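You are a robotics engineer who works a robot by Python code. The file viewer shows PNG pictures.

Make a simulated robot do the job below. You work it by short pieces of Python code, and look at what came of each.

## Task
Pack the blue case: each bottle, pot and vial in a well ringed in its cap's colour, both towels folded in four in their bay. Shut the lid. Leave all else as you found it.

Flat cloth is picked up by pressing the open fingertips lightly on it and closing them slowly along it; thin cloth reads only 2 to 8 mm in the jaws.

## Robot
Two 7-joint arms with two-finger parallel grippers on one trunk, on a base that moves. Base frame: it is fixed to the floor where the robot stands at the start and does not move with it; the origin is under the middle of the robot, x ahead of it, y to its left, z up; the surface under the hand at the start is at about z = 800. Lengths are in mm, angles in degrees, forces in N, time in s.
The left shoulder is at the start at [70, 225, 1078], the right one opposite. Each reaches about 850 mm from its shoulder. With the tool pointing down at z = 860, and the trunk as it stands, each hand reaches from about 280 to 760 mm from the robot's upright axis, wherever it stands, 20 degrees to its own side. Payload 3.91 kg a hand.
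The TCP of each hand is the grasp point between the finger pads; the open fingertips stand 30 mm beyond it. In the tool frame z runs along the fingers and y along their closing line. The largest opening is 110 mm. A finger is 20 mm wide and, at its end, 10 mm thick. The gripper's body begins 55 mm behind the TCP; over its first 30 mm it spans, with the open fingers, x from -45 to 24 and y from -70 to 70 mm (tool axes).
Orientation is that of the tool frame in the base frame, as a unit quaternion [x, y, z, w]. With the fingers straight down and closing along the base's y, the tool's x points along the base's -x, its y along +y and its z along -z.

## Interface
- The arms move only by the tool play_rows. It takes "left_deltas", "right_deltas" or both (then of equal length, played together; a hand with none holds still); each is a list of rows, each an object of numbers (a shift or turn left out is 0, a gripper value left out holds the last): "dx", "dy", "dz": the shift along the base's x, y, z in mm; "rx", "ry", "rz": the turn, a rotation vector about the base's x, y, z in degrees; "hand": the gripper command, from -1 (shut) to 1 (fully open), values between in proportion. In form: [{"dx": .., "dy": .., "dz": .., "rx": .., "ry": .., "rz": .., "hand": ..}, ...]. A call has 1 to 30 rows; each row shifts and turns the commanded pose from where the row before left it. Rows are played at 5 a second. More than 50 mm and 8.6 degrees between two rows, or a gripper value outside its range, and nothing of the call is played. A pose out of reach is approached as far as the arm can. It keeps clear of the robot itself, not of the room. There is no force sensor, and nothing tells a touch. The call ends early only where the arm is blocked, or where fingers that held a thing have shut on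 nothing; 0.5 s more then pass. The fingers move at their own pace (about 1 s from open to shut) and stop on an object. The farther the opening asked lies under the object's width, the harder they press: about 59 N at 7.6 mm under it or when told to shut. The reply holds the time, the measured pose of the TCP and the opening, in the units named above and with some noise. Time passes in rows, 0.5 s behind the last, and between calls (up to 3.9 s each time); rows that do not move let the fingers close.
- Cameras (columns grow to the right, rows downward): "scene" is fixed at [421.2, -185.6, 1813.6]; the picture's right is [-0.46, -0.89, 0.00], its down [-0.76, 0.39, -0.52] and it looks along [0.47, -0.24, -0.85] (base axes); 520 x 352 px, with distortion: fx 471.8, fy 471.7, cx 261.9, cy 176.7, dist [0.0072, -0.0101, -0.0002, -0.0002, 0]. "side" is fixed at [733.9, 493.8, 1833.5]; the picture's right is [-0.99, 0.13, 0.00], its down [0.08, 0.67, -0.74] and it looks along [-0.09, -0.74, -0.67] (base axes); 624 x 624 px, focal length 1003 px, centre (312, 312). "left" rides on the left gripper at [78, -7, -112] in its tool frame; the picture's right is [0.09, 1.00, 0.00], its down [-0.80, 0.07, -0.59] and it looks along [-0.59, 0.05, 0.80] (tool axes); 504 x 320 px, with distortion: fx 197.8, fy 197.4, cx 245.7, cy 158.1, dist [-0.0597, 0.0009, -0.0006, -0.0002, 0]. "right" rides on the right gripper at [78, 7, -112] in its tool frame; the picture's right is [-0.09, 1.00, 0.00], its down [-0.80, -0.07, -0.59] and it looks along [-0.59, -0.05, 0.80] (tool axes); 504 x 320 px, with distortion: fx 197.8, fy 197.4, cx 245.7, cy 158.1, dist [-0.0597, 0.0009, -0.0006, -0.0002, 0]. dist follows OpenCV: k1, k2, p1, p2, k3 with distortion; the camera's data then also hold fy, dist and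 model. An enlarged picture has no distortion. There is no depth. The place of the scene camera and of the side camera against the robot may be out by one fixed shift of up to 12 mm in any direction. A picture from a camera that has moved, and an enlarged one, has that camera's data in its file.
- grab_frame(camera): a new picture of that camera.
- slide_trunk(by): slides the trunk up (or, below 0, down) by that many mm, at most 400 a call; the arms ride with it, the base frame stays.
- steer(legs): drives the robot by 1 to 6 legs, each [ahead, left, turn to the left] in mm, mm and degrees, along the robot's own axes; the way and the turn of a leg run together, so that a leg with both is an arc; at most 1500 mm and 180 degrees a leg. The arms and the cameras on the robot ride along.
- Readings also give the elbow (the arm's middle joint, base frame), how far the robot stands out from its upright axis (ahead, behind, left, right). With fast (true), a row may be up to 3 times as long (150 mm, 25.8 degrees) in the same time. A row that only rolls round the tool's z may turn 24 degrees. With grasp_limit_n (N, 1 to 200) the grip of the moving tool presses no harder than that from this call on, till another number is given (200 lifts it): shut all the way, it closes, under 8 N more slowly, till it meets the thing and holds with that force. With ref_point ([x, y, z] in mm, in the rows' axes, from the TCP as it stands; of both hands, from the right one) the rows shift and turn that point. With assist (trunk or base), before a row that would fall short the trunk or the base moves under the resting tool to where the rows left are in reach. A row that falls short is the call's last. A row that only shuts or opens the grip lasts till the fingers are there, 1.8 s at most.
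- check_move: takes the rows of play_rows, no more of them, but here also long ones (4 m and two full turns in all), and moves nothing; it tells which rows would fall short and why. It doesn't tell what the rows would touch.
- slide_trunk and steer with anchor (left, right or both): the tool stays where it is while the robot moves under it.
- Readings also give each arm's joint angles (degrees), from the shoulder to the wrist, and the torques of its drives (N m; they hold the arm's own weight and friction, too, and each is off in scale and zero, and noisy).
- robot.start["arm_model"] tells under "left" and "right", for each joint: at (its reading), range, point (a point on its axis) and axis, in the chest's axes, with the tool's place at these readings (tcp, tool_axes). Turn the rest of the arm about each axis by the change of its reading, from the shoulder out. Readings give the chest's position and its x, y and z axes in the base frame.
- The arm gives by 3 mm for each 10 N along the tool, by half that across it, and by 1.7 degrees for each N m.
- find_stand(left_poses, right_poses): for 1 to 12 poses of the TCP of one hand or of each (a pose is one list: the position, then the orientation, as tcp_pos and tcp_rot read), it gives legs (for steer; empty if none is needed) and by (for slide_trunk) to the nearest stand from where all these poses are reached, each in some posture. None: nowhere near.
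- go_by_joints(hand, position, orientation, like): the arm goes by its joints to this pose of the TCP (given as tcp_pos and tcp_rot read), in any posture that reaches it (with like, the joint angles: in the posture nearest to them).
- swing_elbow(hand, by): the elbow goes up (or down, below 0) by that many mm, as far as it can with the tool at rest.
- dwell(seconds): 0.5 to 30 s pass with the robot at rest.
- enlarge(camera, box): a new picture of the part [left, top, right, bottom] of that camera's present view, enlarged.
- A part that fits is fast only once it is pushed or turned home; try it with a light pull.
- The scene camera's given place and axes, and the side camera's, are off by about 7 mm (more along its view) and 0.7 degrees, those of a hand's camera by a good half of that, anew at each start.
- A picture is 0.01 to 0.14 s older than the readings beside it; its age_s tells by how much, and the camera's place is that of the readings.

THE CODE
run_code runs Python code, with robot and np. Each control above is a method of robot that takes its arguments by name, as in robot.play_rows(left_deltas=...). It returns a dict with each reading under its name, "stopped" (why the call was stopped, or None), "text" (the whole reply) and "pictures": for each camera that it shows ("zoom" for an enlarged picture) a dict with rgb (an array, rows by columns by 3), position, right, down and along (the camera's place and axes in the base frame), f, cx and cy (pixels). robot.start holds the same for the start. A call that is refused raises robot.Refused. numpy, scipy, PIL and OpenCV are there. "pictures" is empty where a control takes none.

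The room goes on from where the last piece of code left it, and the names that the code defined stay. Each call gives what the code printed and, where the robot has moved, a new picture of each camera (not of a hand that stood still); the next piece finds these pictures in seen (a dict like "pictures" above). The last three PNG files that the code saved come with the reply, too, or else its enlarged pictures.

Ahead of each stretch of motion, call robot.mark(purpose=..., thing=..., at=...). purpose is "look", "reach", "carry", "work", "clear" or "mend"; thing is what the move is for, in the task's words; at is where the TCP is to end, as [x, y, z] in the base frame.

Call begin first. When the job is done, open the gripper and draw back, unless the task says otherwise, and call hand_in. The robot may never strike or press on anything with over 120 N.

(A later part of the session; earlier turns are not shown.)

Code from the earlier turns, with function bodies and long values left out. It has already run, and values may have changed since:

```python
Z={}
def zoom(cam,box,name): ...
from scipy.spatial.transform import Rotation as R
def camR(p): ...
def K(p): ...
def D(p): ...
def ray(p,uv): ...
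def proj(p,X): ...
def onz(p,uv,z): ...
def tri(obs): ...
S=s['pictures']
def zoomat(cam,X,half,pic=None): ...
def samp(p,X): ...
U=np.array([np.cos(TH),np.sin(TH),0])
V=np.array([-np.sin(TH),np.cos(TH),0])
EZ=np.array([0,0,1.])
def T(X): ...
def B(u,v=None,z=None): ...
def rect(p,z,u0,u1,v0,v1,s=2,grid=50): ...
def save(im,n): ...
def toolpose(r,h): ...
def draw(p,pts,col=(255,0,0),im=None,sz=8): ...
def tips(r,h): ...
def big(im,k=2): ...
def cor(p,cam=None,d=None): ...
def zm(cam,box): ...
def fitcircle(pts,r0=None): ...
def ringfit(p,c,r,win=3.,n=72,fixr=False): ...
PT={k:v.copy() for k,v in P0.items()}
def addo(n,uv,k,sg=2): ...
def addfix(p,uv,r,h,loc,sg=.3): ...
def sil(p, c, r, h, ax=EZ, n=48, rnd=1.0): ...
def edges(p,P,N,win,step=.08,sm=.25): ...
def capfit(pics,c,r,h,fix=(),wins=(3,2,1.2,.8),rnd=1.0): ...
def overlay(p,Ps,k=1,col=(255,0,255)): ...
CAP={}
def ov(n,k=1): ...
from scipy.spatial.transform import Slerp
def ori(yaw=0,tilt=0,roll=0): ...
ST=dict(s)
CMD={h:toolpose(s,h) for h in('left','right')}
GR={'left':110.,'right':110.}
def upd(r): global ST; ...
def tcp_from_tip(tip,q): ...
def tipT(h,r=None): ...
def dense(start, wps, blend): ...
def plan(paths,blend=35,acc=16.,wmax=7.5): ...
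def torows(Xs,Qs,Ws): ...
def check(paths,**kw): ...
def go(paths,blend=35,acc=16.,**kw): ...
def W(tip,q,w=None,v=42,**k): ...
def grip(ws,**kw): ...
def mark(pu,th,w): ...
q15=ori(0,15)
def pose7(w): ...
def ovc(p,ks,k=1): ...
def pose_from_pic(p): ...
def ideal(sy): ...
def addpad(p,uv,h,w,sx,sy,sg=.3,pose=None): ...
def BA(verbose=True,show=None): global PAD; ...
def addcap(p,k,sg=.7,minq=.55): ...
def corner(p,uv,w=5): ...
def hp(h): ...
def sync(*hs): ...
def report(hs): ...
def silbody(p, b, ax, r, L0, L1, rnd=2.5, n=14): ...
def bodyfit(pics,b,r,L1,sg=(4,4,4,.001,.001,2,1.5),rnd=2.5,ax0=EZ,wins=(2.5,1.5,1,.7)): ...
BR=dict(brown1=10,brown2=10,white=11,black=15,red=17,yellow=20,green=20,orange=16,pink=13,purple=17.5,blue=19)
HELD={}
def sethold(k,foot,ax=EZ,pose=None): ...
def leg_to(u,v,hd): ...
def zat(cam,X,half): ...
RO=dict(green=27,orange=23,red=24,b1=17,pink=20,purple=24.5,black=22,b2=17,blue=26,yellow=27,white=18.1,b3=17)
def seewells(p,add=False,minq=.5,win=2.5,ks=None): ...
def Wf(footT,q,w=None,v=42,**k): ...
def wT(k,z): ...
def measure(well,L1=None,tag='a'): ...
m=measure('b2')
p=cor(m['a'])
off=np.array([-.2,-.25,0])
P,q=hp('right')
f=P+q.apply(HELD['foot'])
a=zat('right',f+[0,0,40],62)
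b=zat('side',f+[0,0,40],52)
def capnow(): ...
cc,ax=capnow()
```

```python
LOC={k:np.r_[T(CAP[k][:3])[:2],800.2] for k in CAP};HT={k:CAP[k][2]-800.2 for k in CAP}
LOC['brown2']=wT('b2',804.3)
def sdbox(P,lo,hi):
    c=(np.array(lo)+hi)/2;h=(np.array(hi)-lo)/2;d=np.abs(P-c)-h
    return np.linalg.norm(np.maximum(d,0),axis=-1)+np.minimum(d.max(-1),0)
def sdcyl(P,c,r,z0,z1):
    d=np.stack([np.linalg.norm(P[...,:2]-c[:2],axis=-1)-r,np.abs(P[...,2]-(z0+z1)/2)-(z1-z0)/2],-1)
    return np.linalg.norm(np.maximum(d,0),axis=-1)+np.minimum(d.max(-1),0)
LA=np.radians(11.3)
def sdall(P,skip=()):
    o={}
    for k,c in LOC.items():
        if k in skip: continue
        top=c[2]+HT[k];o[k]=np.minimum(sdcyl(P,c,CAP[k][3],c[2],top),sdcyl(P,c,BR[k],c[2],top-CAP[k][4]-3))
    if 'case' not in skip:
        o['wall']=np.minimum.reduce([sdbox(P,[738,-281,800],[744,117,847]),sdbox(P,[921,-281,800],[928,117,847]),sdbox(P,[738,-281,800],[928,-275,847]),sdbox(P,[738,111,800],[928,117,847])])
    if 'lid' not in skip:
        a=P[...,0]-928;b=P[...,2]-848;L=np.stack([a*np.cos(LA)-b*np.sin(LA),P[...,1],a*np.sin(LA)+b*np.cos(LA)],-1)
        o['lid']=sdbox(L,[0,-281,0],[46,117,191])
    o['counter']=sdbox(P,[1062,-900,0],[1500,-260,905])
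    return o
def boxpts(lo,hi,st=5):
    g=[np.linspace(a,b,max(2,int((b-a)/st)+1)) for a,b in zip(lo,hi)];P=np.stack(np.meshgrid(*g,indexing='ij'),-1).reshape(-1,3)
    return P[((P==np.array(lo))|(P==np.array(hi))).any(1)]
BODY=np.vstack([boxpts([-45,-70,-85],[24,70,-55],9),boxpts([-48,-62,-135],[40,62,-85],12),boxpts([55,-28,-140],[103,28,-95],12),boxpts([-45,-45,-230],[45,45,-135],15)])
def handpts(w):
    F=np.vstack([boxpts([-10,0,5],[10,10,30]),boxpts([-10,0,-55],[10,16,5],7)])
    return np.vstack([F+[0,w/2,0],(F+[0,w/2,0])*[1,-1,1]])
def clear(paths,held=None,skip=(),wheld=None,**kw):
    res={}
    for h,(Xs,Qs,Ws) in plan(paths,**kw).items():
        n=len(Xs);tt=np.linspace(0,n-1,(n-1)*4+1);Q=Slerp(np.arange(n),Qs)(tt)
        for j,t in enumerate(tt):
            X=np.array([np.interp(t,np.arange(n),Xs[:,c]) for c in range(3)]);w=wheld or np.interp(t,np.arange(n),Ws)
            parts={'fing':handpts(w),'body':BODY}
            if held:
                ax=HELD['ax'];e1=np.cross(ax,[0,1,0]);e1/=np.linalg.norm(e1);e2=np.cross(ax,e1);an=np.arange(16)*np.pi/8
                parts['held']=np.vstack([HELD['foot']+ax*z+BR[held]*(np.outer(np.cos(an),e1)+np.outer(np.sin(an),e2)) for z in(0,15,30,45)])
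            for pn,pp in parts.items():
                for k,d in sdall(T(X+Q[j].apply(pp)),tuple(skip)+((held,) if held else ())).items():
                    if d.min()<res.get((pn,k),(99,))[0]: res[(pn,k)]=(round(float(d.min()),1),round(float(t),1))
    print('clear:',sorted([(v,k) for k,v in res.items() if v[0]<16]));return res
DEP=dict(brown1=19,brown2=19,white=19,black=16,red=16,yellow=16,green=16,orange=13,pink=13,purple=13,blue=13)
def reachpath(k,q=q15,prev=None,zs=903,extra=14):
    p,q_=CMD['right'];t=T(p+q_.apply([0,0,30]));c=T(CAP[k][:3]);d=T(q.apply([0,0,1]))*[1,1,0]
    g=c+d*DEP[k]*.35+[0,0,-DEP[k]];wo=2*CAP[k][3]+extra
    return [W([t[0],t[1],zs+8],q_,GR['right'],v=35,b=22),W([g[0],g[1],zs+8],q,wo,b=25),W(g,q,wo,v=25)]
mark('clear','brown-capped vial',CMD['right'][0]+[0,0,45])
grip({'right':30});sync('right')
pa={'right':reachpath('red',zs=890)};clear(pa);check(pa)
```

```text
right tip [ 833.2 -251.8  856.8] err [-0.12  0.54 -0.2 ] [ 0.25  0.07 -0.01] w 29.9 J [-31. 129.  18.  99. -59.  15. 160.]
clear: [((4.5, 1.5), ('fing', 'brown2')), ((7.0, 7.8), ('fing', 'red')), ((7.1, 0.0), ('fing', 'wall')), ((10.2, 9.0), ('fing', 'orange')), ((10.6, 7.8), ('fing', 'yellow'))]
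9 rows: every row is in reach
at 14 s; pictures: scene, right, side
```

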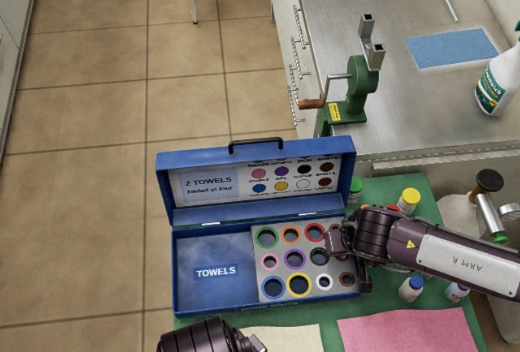

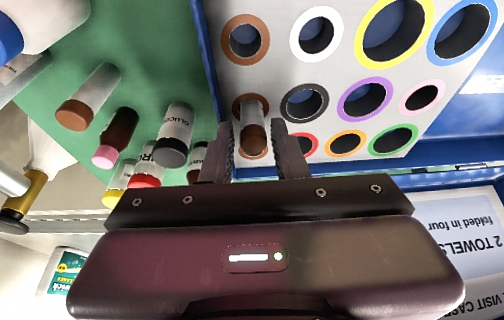

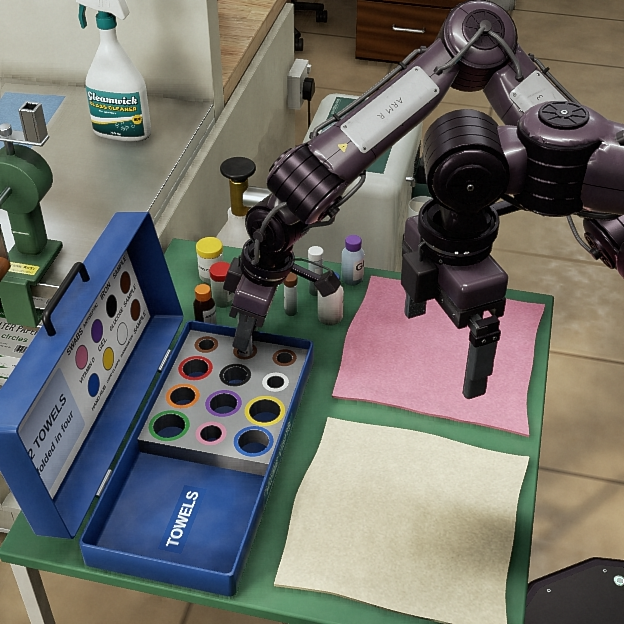

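```python
def gpose(k,q,dz=None):
    c=T(CAP[k][:3]);d=T(q.apply([0,0,1]))*[1,1,0];return c+d*DEP[k]*.35+[0,0,-DEP[k] if dz is None else dz]
def reachpath(k,q=q15,zs=900,extra=14,via=None):
    p,q_=CMD['right'];t=T(p+q_.apply([0,0,30]));g=gpose(k,q,12);wo=2*CAP[k][3]+extra
    mid=np.r_[(t[:2]+g[:2])/2,zs+8] if via is None else np.array(via,float);qm=Slerp([0,1],R.concatenate([q_,q]))(.5)
    return [W([t[0],t[1],zs+4],q_,GR['right'],v=30,b=18),W(mid,qm,wo,b=60),W([g[0],g[1],max(zs+4,g[2]+8)],q,wo,b=25),W(g,q,wo,v=25)]
def lookcap(k,tag='a',add=True):
    a=zat('right',CAP[k][:3]+[0,0,-10],60);x=CAP[k];y,qq=capfit([cor(a)],x[:3],x[3],x[4],fix=(2,3,4));print(k,'map',T(x[:3]),'seen',T(y[:3]),qq)
    if add and qq[0]>.6: addo(a,proj(cor(a),y[:3]),k,.7)
    save(overlay(cor(a),[sil(cor(a),y[:3],y[3],y[4])[0]],1.5),tag)
    return y[:3] if qq[0]>.6 else x[:3].copy()
def pick(k,q,c=None,force=18):
    sync('right');dl=T(c-CAP[k][:3]) if c is not None else 0
    go({'right':[W(gpose(k,q)+dl,q,v=18)]});pose=hp('right')
    grip({'right':0},grasp_limit_n=force)
    c=CAP[k][:3] if c is None else c
    sethold(k,np.r_[c[:2],800.2],EZ,pose);HELD['foot'][1]=HELD['foot'][1]*.3
    print('in hand',HELD['foot'],HELD['ax']*100)
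pa={'right':reachpath('red',zs=890)};clear(pa)
mark('reach','red-capped pot',W(gpose('red',q15),q15))
go(pa);c=lookcap('red')
Z['gr1']=zat('right',CAP['green'][:3]+[0,0,-20],60);save(ovc(Z['gr1'],CAP,1.5),'b')
```

```text
clear: [((4.5, 1.5), ('fing', 'brown2')), ((7.1, 0.0), ('fing', 'wall')), ((12.6, 8.0), ('fing', 'red'))]
8 rows, t 15.6
right tip [ 907.  -380.4  877.4] err [ 0.35 -0.02  0.49] [-0.18 -0.13 -0.  ] w 49.1 J [-26. 123.   7.  80. -60.  22. 136.]
red map [ 905.2 -380.3  864.9] seen [ 905.1 -380.4  864.9] [1.0]
at 16 s; pictures: scene, right, side, a.png, b.png
```

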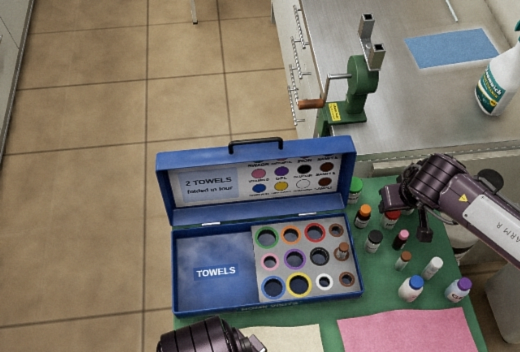

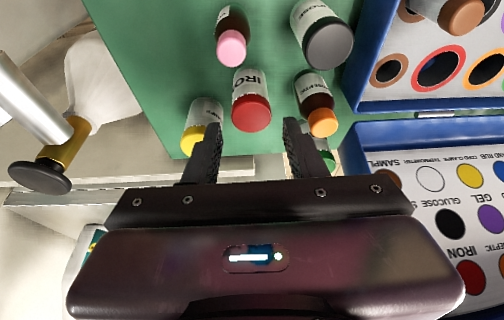

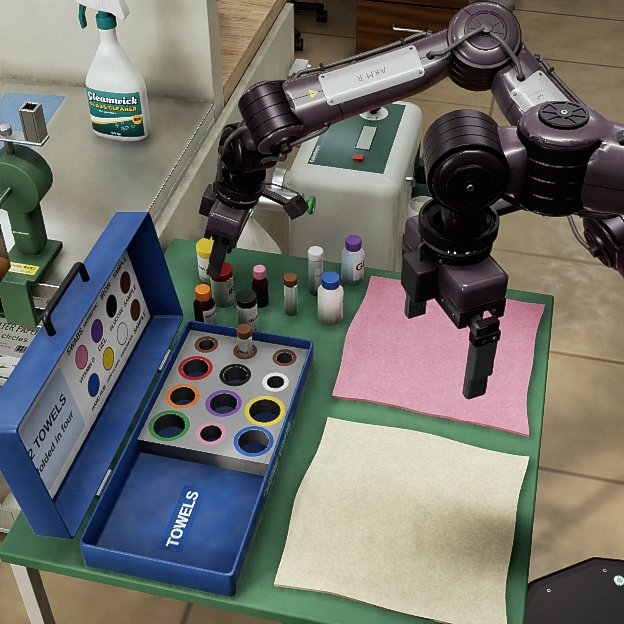

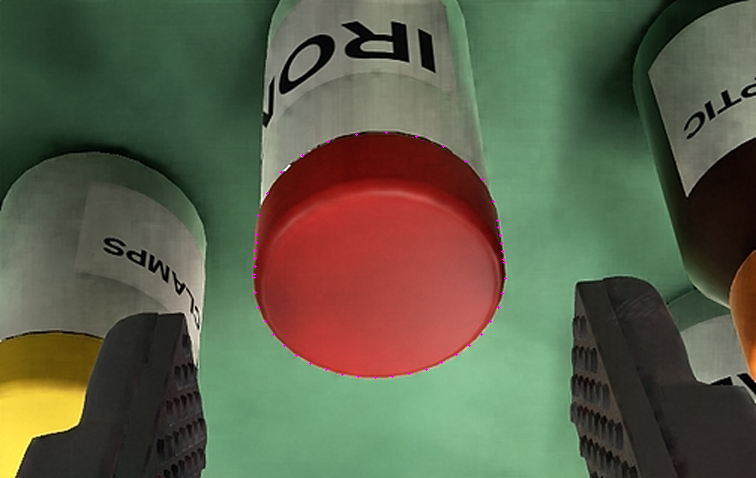

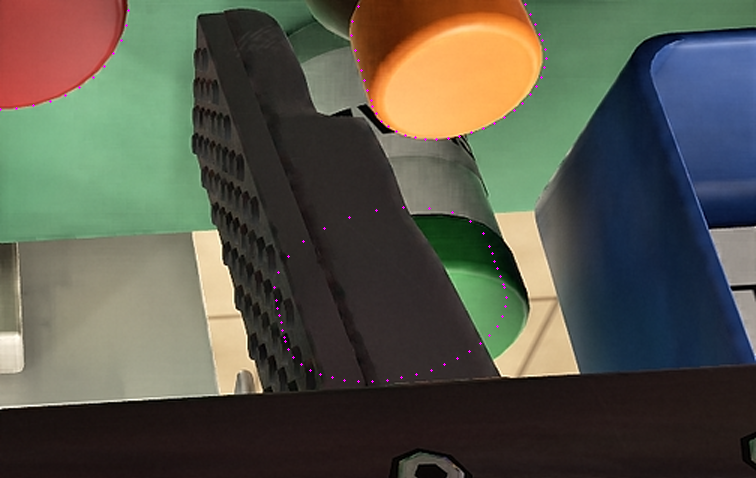

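```python
def carrypath(well,q,zc=893,via=None,zh=842):
    p,q_=CMD['right'];f=T(p+q_.apply(HELD['foot']));e=wT(well,zh)
    wp=[Wf([f[0],f[1],zc+6],q_,v=35,b=16)]
    if via is not None: wp+=[Wf(a,b,b=45) for a,b in via]
    return wp+[Wf([e[0],e[1],zc+6],q,b=22),Wf(e,q,v=25)]
pick('red',q15,c)
Z['gr2']=zat('right',CAP['green'][:3]+[0,0,-20],60);save(ovc(Z['gr2'],CAP,1.5),'b')
sync('right');pa={'right':carrypath('red',q15,zc=890)};res=clear(pa,held='red',wheld=35)
if min(v[0] for v in res.values())>4:
    mark('carry','red-capped pot',Wf(wT('red',805),q15));go(pa);m=measure('red')
```

```text
3 rows, t 16.6
right tip [ 906.  -381.2  848.6] err [-0.47 -0.85 -0.33] [ 0.12  0.02 -0.04] w 49.1 J [-29. 122.   6.  81. -56.  21. 138.]
right tip [ 906.4 -380.5  848.6] err [ 0.   -0.04 -0.23] [-0.    0.19  0.01] w 33.7 J [-29. 122.   6.  80. -56.  21. 138.]
in hand [13.4  0.2 76.5] [-25.8   0.2 -96.6]
clear: [((13.4, 10.2), ('held', 'wall')), ((15.5, 1.0), ('fing', 'yellow'))]
11 rows, t 21.2
right tip [ 891.2 -203.9  890.5] err [-0.52 -0.36  0.11] [-0.07 -0.28  0.  ] w 33.7 J [-46. 136.  33.  78. -65.  21. 153.]
foot pred [ 890.4 -203.6  842.1] meas [ 890.4 -203.9  842.1] tilt [-0.8 -0.3] [0.98, 1.0] well [ 890.6 -203.2  830.1]
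 hand:  orange [-0.07 -0.96] 0.54;  red [-0.29 -0.76] 0.71;  b1 [-0.23 -0.48] 0.83;
 side:  orange [ 0.06 -0.08] 0.86;  red [-0.08 -0.04] 0.79;  b1 [-0.15 -0.07] 0.58;  purple [ 0.09 -0.09] 0.61;  black [0.13 0.05] 0.71;  b2 [0.17 0.1 ] 0.42;
at 21 s; pictures: scene, right, side, b.png, a.png
```

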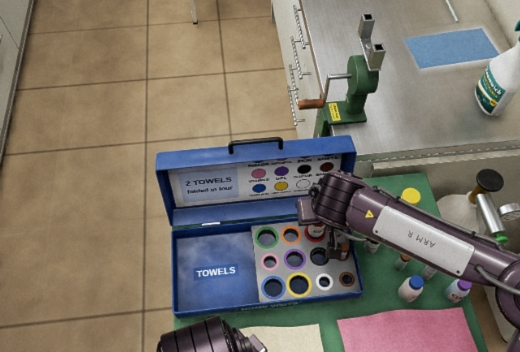

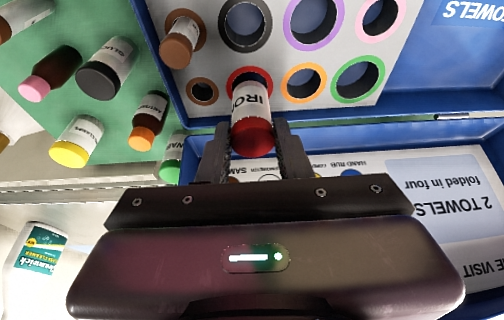

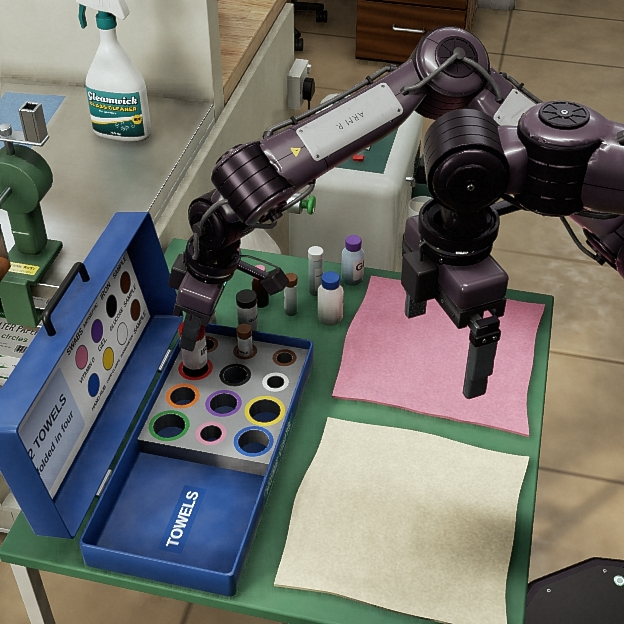

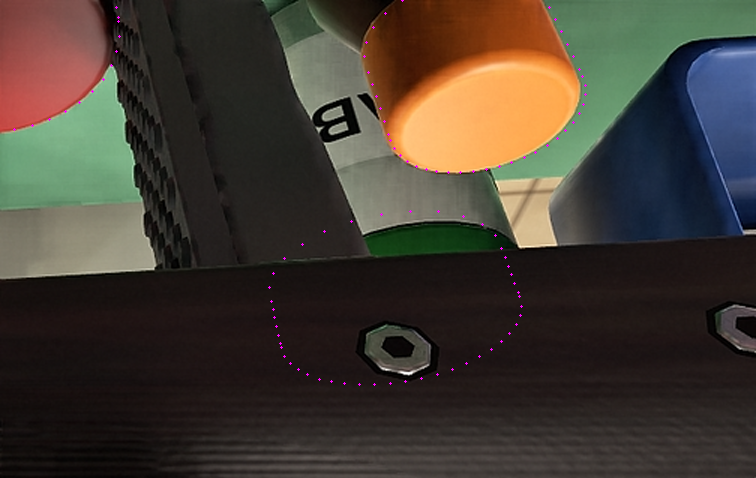

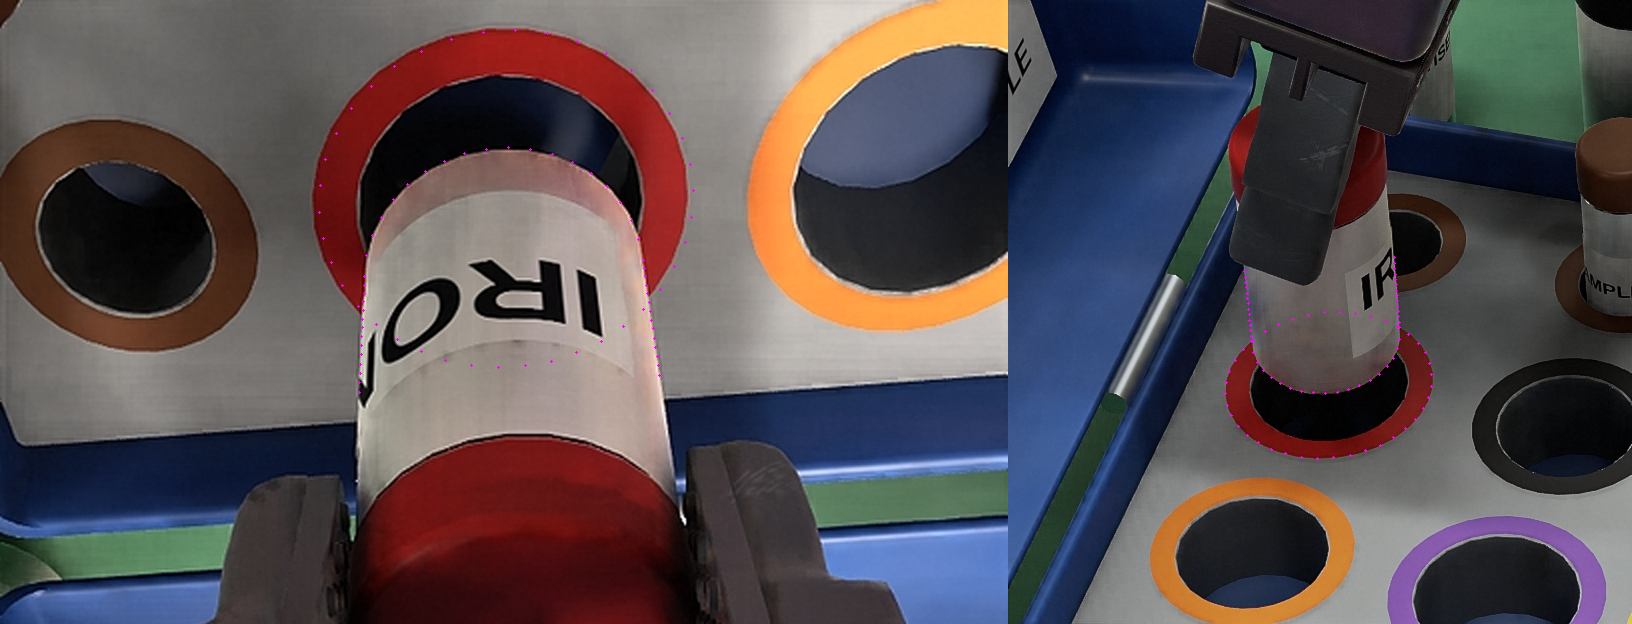

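```python
Z['gr3']=zat('right',CAP['green'][:3]+[0,0,-10],45)
def insert(m,well,q,zf=805.):
    P,qq=m['pose'];f=P+qq.apply(HELD['foot']);ax0=qq.apply(HELD['ax'])
    if min(m['q'])>.6 or m['q'][0]>.85:
        HELD['foot']=qq.inv().apply(np.r_[m['foot'][:2],f[2]]-P);a=ax0+.6*(m['ax']-ax0);HELD['ax']=qq.inv().apply(a/np.linalg.norm(a))
    off=np.r_[m['dh'][well] if well in m['dh'] else (np.median(list(m['dh'].values()),0) if m['dh'] else [0,0]),0]*[.7,1,0]
    sync('right');print('off',off,'corr',(wT(well,0)+off-T(P+qq.apply(HELD['foot'])))[:2])
    go({'right':[Wf(wT(well,835)+off,q,v=8,b=2),Wf(wT(well,822)+off,q,v=7,b=0),Wf(wT(well,zf)+off,q,v=12)]})
    P,qq=hp('right');f=P+qq.apply(HELD['foot']);k=HELD['k'];ax=qq.apply(HELD['ax']);cc=f+ax*HT[k]
    a=zat('right',f+[0,0,42],62);b=zat('side',f+[0,0,40],52)
    y,fq=capfit([cor(a)],cc,CAP[k][3],CAP[k][4],fix=(3,4),wins=(1.5,1,.8))
    print('foot',T(f),'cap pred',T(cc),'seen',T(y[:3]),fq)
    save(np.hstack([overlay(cor(a),[sil(cor(a),cc,CAP[k][3],CAP[k][4],ax)[0]],2)[:624],b['rgb']]),'c')
    return np.linalg.norm(y[:3]-cc)<2.5 and abs(f[2]-zf)<1.2
NAME=dict(red='red-capped pot',green='green-capped pot',yellow='yellow-capped pot',black='black-capped pot',orange='orange-capped bottle',pink='pink-capped bottle',purple='purple-capped bottle',blue='blue-capped bottle',white='white-capped vial',brown1='brown-capped vial')
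def release(well,extra=9):
    k=HELD['k'];mark('clear',NAME[k],CMD['right'][0]+[0,0,45]);grip({'right':2*CAP[k][3]+extra});LOC[k]=wT(well,804.3);sync('right')
ok=insert(m,'red',q15);print(ok)
if ok: release('red')
pics=[cor(Z[n]) for n in('sc_green','gr1','gr3','a3')]
y,qq=capfit(pics,B(988,-307,862),20.6,11.6,fix=(3,4));print(T(y[:3]),qq)
save(np.vstack([np.hstack([overlay(p,[sil(p,y[:3],y[3],y[4])[0]])[:319,:504] for p in pp]) for pp in(pics[:2],pics[2:])]),'a')
```

```text
off [-0.2 -0.8  0. ] corr [ 0. -0.]
5 rows, t 22.7
right tip [ 891.6 -203.3  853.4] err [-0.04  0.31  0.09] [ 0.23  0.03 -0.02] w 33.7 J [-50. 136.  33.  79. -62.  19. 155.]
foot [ 890.3 -203.3  805.1] cap pred [ 890.3 -203.6  869.8] seen [ 890.3 -203.4  869.8] [0.92]
True
right tip [ 892.  -203.3  853.3] err [ 0.38  0.34 -0.05] [ 0.25  0.1  -0.01] w 43.6 J [-50. 136.  33.  78. -62.  19. 155.]
[ 987.7 -308.4  866.3] [0.42, 0.65, 0.48, 0.54]
at 23 s; pictures: scene, right, side, c.png, a.png
```

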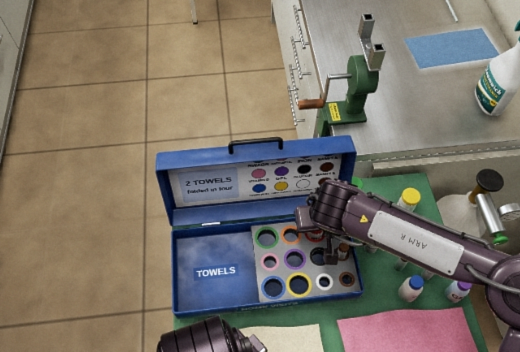

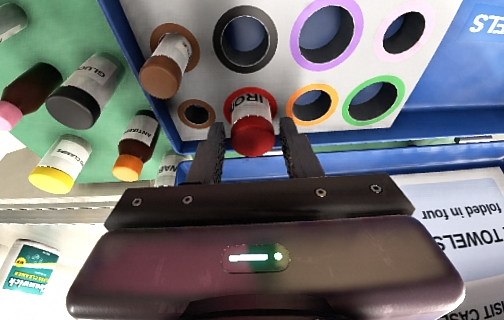

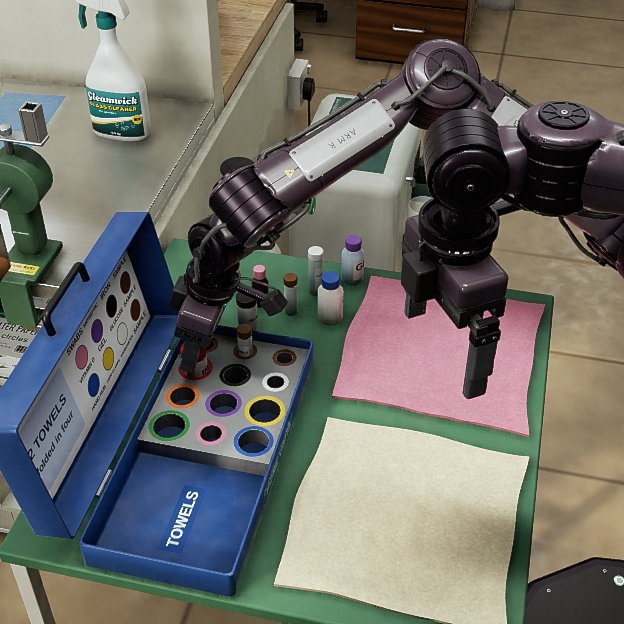

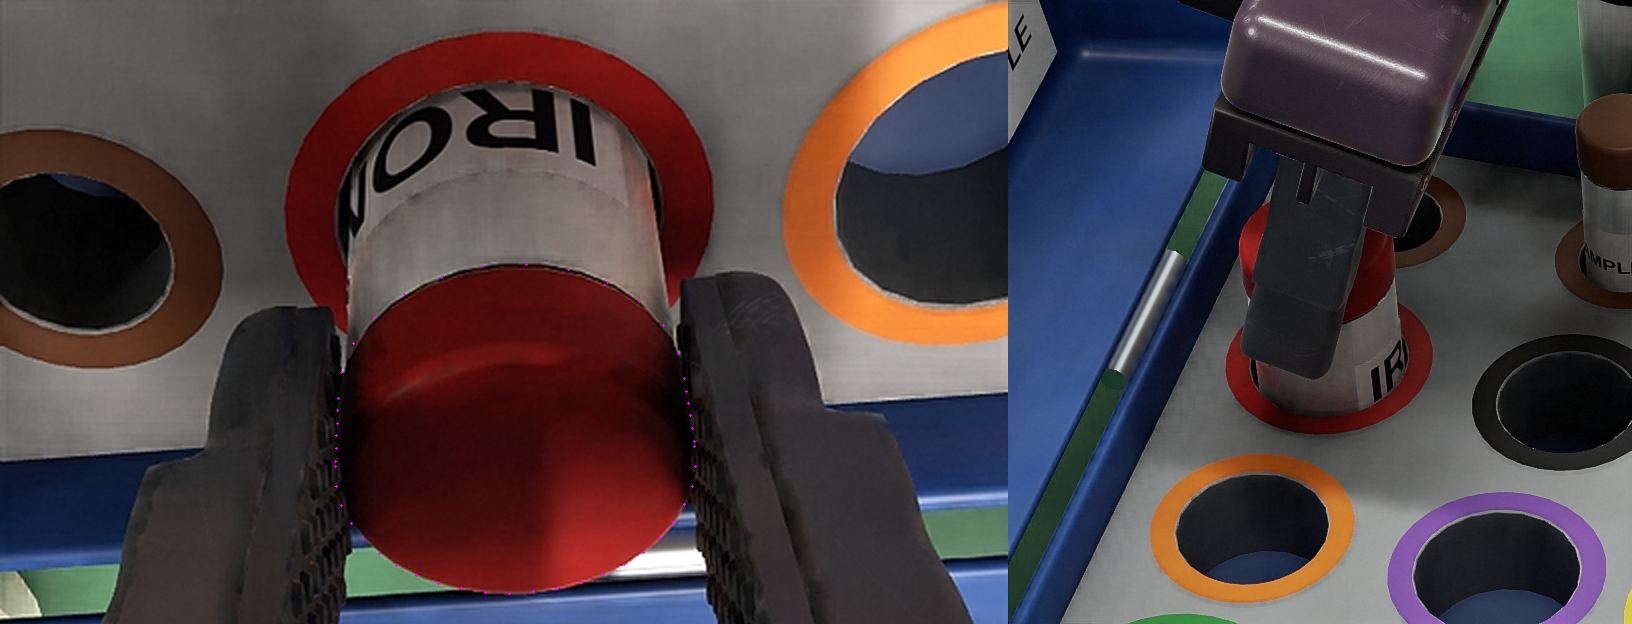

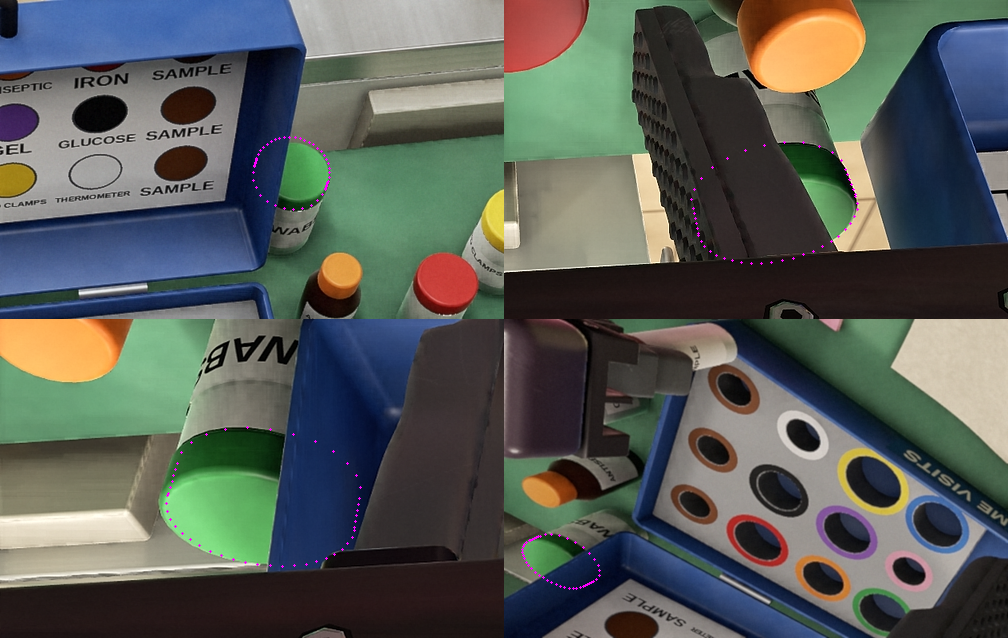

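```python
CAP['green']=y.copy();PT['green']=y[:3].copy();LOC['green']=np.r_[T(y[:3])[:2],800.2];HT['green']=y[2]-800.2
def vline(p,uvs):
    # line parallel to V seen in a picture: return (u,z) plane: origin and direction in the u-z plane
    p=cor(p);o=T(p['position']);d=T(ray(p,np.array(uvs,float))).mean(0);return o[[0,2]],d[[0,2]]
def meet(a,b):
    t=np.linalg.solve(np.c_[a[1],-b[1]],b[0]-a[0]);return a[0]+t[0]*a[1]
print('counter top edge',meet(vline(Z['sc_green'],[(400,51)]),vline(Z['gr3'],[(100,575-319)])), meet(vline(Z['sc_green'],[(400,51)]),vline(S['side'],[(185,160)])))
print('panel top',meet(vline(Z['sc_green'],[(450,85)]),vline(Z['gr3'],[(80,538-319)])),meet(vline(Z['sc_green'],[(450,105)]),vline(Z['gr3'],[(80,515-319)])))
print('table far',T(onz(cor(Z['sc_green']),(450,141),800)))
print('lid side',T(onz(cor(Z['gr1']),np.array((535,212))/1.5,840)),T(onz(cor(Z['gr1']),np.array((650,38))/1.5,850)))
for yaw,tl in[(90,22),(80,22),(72,22),(80,26)]:
    qg=ori(yaw,tl);q1=ori(yaw*.5,18)
    g=gpose('green',qg,14);t=tipT('right')
    pa={'right':[W([t[0],t[1],900],CMD['right'][1],GR['right'],v=30,b=18),W([895,-300,915],q1,55,b=40),W([g[0]-20,g[1]-22,905],qg,55,b=25),W(g,qg,55,v=22,b=0),W(gpose('green',qg),qg,55,v=18)]}
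    print(yaw,tl);clear(pa);check(pa)
```

```text
counter top edge [1097.8  810.2] [ 966.5 1015.4]
panel top [1064.2  816.3] [1048.2  818.3]
table far [1032.4 -432.6  800. ]
lid side [ 985.6 -277.8  840. ] [ 931.1 -277.8  850. ]
90 22
clear: [((4.4, 1.0), ('fing', 'red')), ((5.7, 19.0), ('fing', 'green')), ((15.4, 19.0), ('body', 'lid')), ((15.7, 19.0), ('body', 'counter'))]
19 rows: right hand would fall short: row 17, 18 (row 17: joint 1 at its end (1 is at the shoulder); short by 5.0 mm and 0.0 degrees; another posture of the arm reaches the last pose; with assist the robot looks for a place from which the rows are in reach)
80 22
clear: [((4.4, 1.0), ('fing', 'red')), ((5.7, 18.0), ('fing', 'green')), ((8.3, 18.0), ('body', 'lid')), ((9.7, 18.0), ('fing', 'lid'))]
18 rows: every row is in reach
72 22
clear: [((3.0, 17.0), ('body', 'lid')), ((4.4, 1.0), ('fing', 'red')), ((5.0, 17.0), ('fing', 'lid')), ((5.7, 17.0), ('fing', 'green'))]
17 rows: every row is in reach
80 26
clear: [((4.4, 1.0), ('fing', 'red')), ((5.7, 18.0), ('fing', 'green')), ((9.6, 18.0), ('fing', 'lid')), ((14.5, 17.8), ('body', 'lid'))]
18 rows: every row is in reach
at 23 s; pictures: scene, side
```

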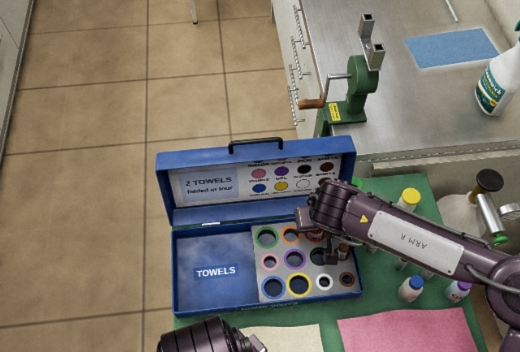

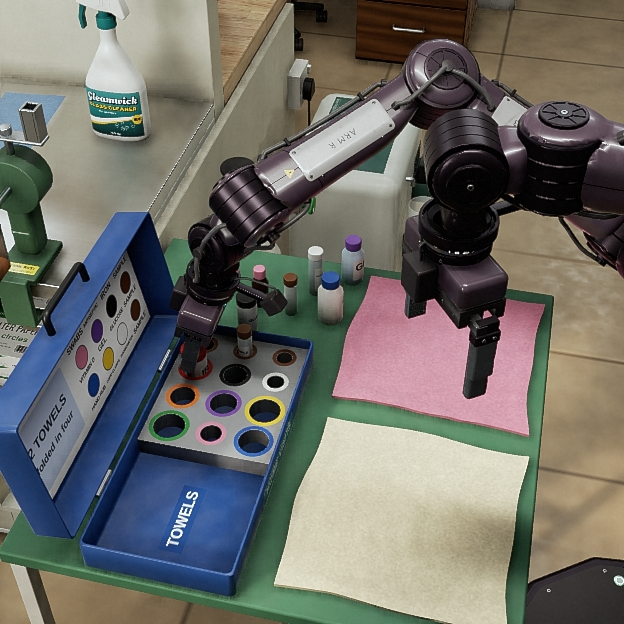

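```python
X,e=tri([(cor(S['scene']),(334,111)),(cor(S['side']),(23,267))]);print('corker label',T(X),e)
X,e=tri([(cor(S['scene']),(482,28)),(cor(S['side']),(65,95))]);print('mat',T(X),e)
zc=T(X)[2]
for z in(zc,820,840,860): print(z,T(onz(cor(Z['sc_green']),[(400,51),(400,72),(450,85)],z)).tolist())
```

```text
corker label [1189.2 -301.9  880.8] [2.3 2.3]
mat [1290.6 -680.   975.4] [34. 34.]
975.4025387401116 [[992.0764844130023, -350.1276788505357, 975.4025387401116], [978.6565893703723, -346.6374919250647, 975.4025387401116], [967.1681418978695, -371.27532702226387, 975.4025387401116]]
820 [[1091.5059789518475, -410.69947320349024, 819.9999999999999], [1075.5840891196997, -406.5585785434034, 820.0], [1061.9537444397636, -435.7898724450399, 820.0]]
840 [[1078.7095992601196, -402.9040028277774, 840.0], [1063.1097112189082, -398.84685296875904, 839.9999999999999], [1049.7550244818601, -427.48697778890227, 840.0]]
860 [[1065.913219568392, -395.10853245206476, 860.0], [1050.6353333181164, -391.1351273941148, 860.0], [1037.5563045239567, -419.1840831327644, 859.9999999999999]]
at 23 s; pictures: none, as the robot has not moved
```

```python
qg=ori(80,26);q1=ori(42,20);g=gpose('green',qg,14);sync('right');t=tipT('right')
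pa={'right':[W([t[0],t[1],902],CMD['right'][1],GR['right'],v=30,b=18),W([895,-305,918],q1,56,b=40),W([g[0]-14,g[1]-20,905],qg,56,b=25),W(g,qg,56,v=20)]}
clear(pa)
mark('reach','green-capped pot',W(gpose('green',qg),qg));go(pa);c=lookcap('green')
save(big(zm('right',[130,0,400,190])['rgb'],2),'b')
```

```text
clear: [((4.4, 1.0), ('fing', 'red')), ((9.5, 17.0), ('fing', 'lid')), ((11.8, 17.0), ('fing', 'green')), ((15.8, 17.0), ('body', 'lid'))]
17 rows, t 27.3
right tip [ 988.  -306.7  880.1] err [-0.19 -0.63 -0.21] [-0.17 -0.06 -0.26] w 55.6 J [-62. 133.  17.  37. -31.  69.  68.]
green map [ 987.7 -308.4  866.3] seen [ 984.7 -305.7  866.3] [0.52]
at 27 s; pictures: scene, right, side, a.png, b.png
```

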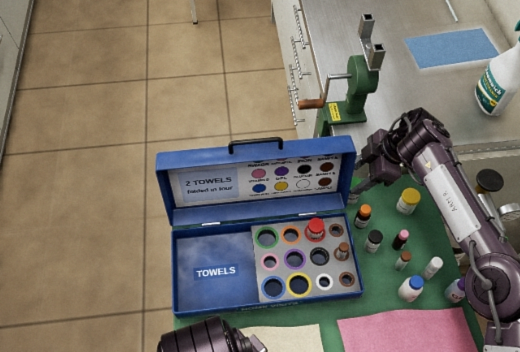

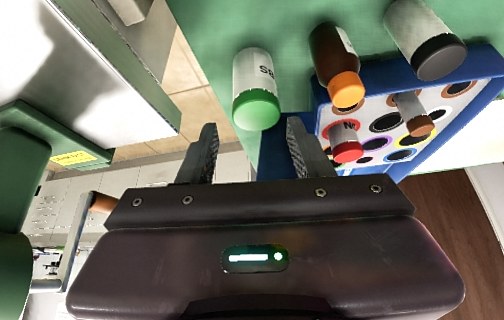

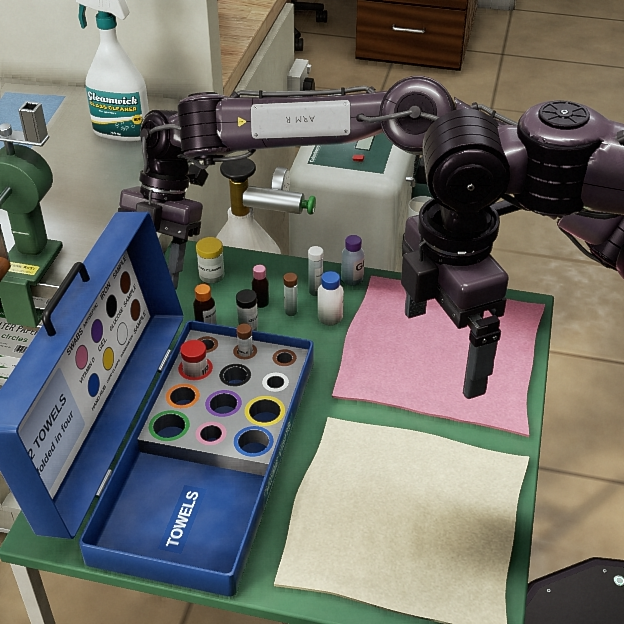

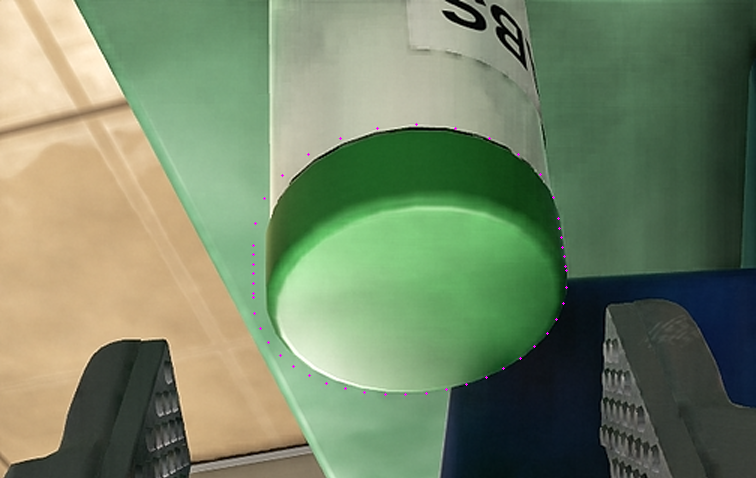

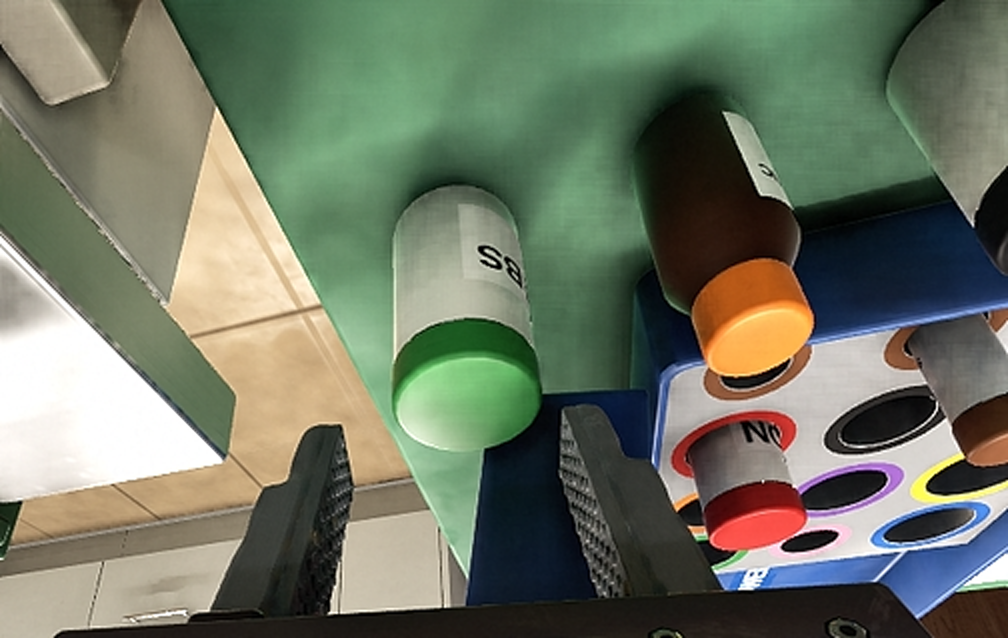

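```python
Z['gr4']=zat('right',CAP['green'][:3]+[0,0,-22],75)
pics=[cor(Z[n]) for n in('sc_green','gr1','gr3','gr4')]
y,qq=capfit(pics+[pics[3]],B(984,-305,864),20,11.6,wins=(2.5,2,1.5,1,.7));print(T(y[:3]),y[3:],qq)
x,q_,Ps=bodyfit([pics[3]],np.r_[y[:2],800.2],19.5,35,sg=(3,3,.01,.001,.001,2,.3));print(T(x[:3]),x[5:],q_)
save(np.vstack([np.hstack([overlay(p,[sil(p,y[:3],y[3],y[4])[0]]+([Ps[0]] if p is pics[3] else []))[:319,:504] for p in pp]) for pp in(pics[:2],pics[2:])]),'a')
```

```text
[ 984.  -304.   865.2] [21.2 12.2] [0.31, 0.29, 0.44, 0.98, 0.98]
[ 984.4 -301.5  800.2] [21.1  2.5] [0.87]
at 27 s; pictures: a.png
```

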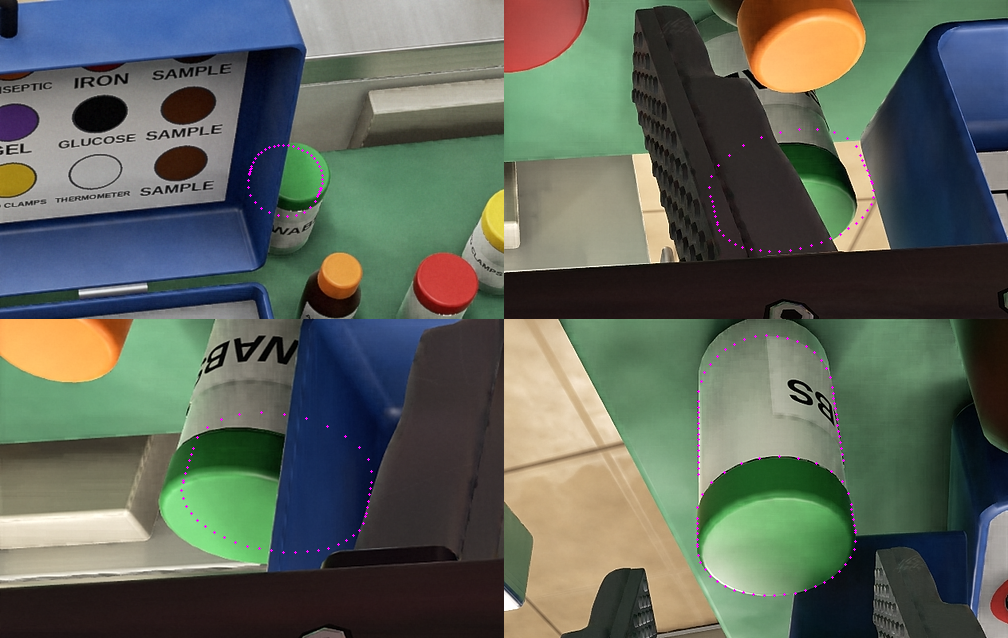

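```python
Z['gr5']=zat('right',B(985,-306,835),75);p=cor(Z['gr5'])
y,qq=capfit([p],B(984.5,-306.5,866),20.6,11.7,fix=(3,),wins=(2.5,2,1.5,1,.7));print(T(y[:3]),y[3:],qq)
x,q_,Ps=bodyfit([p],np.r_[y[:2],800.2],20.05,35,sg=(3,3,.01,.001,.001,.01,.3));print(T(x[:3]),x[5:],q_)
Z['gr6']=zat('right',CAP['orange'][:3],60);p6=cor(Z['gr6'])
yo,qq=capfit([p6],CAP['orange'][:3],CAP['orange'][3],CAP['orange'][4],fix=(2,3,4));print('orange',T(yo[:3]),T(CAP['orange'][:3]),qq)
seewells(Z['gr6'],minq=.25)
y2,qq=capfit([cor(Z[n]) for n in('sc_green','gr1','gr3')],B(985,-307,864),20.6,11.7,fix=(3,4),wins=(2.5,2,1.5,1,.7));print(T(y2[:3]),qq)
pics=[cor(Z[n]) for n in('sc_green','gr1','gr3','gr5')]
save(np.vstack([np.hstack([overlay(p,[sil(p,y[:3],y[3],y[4])[0]]+([Ps[0]] if p is pics[3] else []))[:319,:504] for p in pp]) for pp in(pics[:2],pics[2:])]),'a')
```

```text
[ 983.4 -307.4  868. ] [20.6 12. ] [0.94]
[ 983.3 -308.3  800.2] [20.1  2.5] [0.96]
orange [ 913.3 -318.7  875.1] [ 913.4 -318.4  875.1] [0.98]
  red [ 0.05 -0.77] 0.64;  b1 [ 0.1  -0.45] 0.81;  black [ 0.38 -0.6 ] 0.83;  b2 [ 0.42 -0.57] 0.42;
[ 987.3 -308.2  864.5] [0.6, 0.48, 0.48]
at 27 s; pictures: a.png
```

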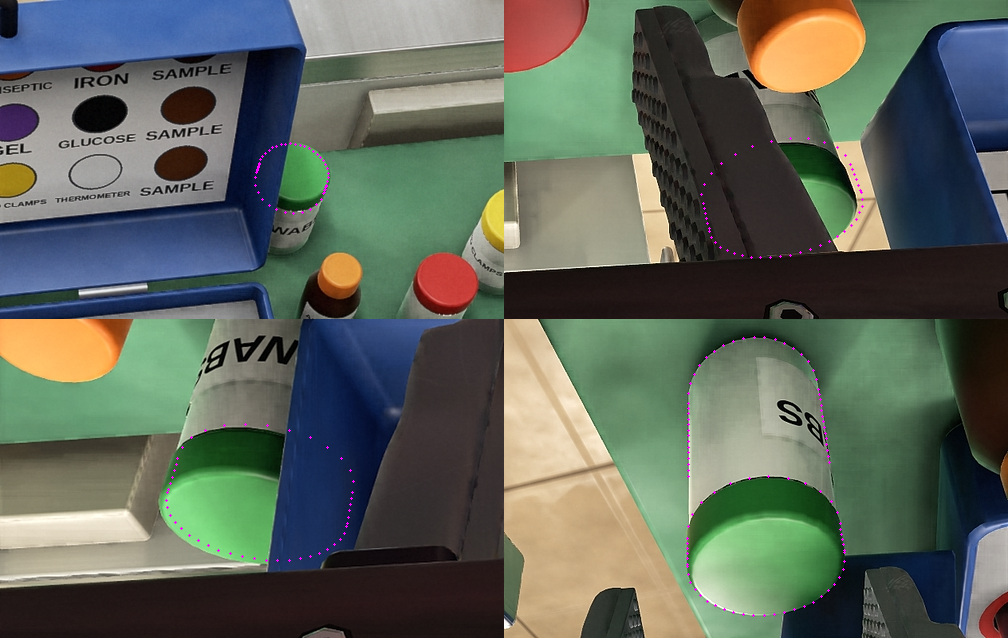

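```python
CAP['green']=np.r_[B(983.4,-308.1,868.4),20.6,11.8];PT['green']=CAP['green'][:3].copy();LOC['green']=np.array([983.4,-308.1,800.2]);HT['green']=68.2
pick('green',qg)
sync('right');q26=ori(0,26)
f=T(CMD['right'][0]+CMD['right'][1].apply(HELD['foot']))
pa={'right':[Wf([f[0],f[1]-2,815],qg,v=20,b=8),Wf([f[0]-6,f[1]-16,897],ori(74,26),v=35,b=22),Wf([885,-305,900],ori(42,26),b=45),Wf(wT('green',896)+[-4,0,0],q26,b=25),Wf(wT('green',842),q26,v=25)]}
res=clear(pa,held='green',wheld=41);check({'right':pa['right']+[Wf(wT('green',805),q26)]})
```

```text
3 rows, t 28.8
right tip [ 983.6 -304.8  853. ] err [-0.15  0.75  0.5 ] [0.36 0.08 0.34] w 55.6 J [-64. 131.  20.  39. -30.  66.  68.]
right tip [ 983.6 -304.8  852.3] err [-0.28  0.69 -0.19] [ 0.3 -0.2  0.4] w 39.6 J [-64. 131.  20.  39. -30.  66.  68.]
in hand [26.4 -0.2 75.8] [-44.4   0.3 -89.6]
clear: [((8.8, 0.0), ('held', 'lid')), ((9.6, 17.0), ('held', 'wall')), ((9.9, 0.0), ('fing', 'lid')), ((15.3, 0.0), ('body', 'lid'))]
19 rows: every row is in reach
at 31 s; pictures: scene, right, side
```

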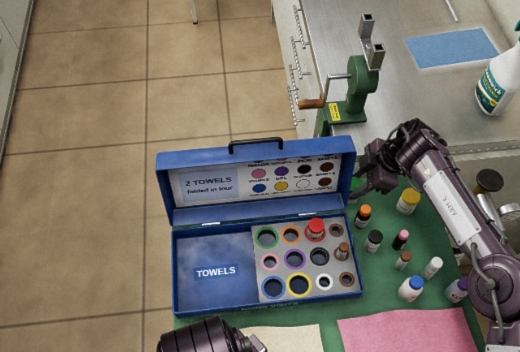

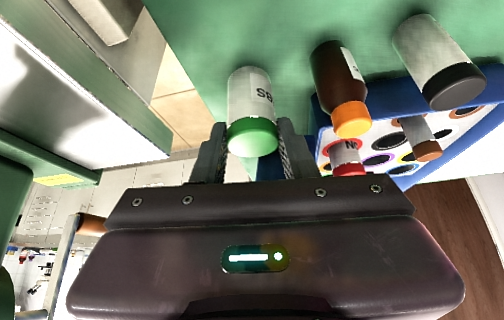

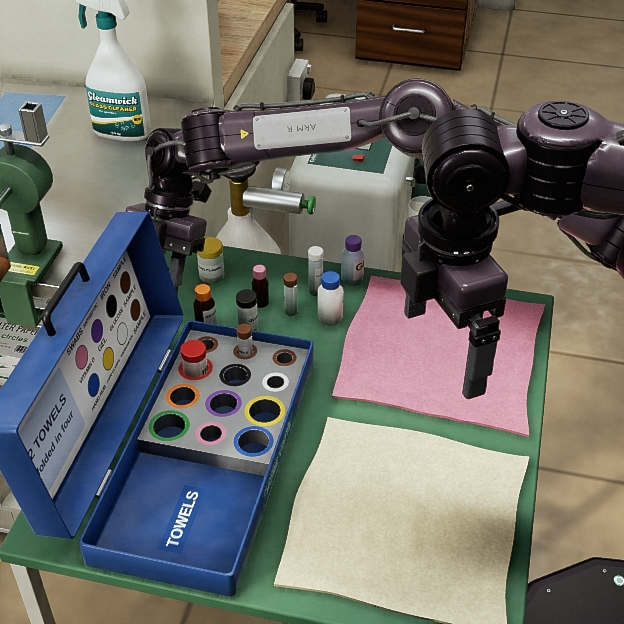

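```python
mark('carry',NAME['green'],Wf(wT('green',805),q26));go(pa);m=measure('green')
```

```text
17 rows, t 34.9
right tip [894.7 -93.1 894.9] err [ 0.09 -0.28  0.15] [0.31 0.25 0.17] w 39.6 J [-56. 146.  47.  76. -66.   7. 164.]
foot pred [891.1 -92.8 842.1] meas [890.7 -92.9 843.3] tilt [0.4 0.1] [0.96, 0.98] well [891.4 -93.  830.1]
 hand:  green [ 0.15 -0.68] 0.65;  orange [ 0.25 -0.27] 0.57;
 side:  green [ 0.03 -0.14] 0.76;  orange [-0.08 -0.  ] 0.58;  red [-0.11  0.06] 0.51;  pink [0.15 0.05] 0.67;  purple [0.19 0.06] 0.42;
at 35 s; pictures: scene, right, side, a.png
```

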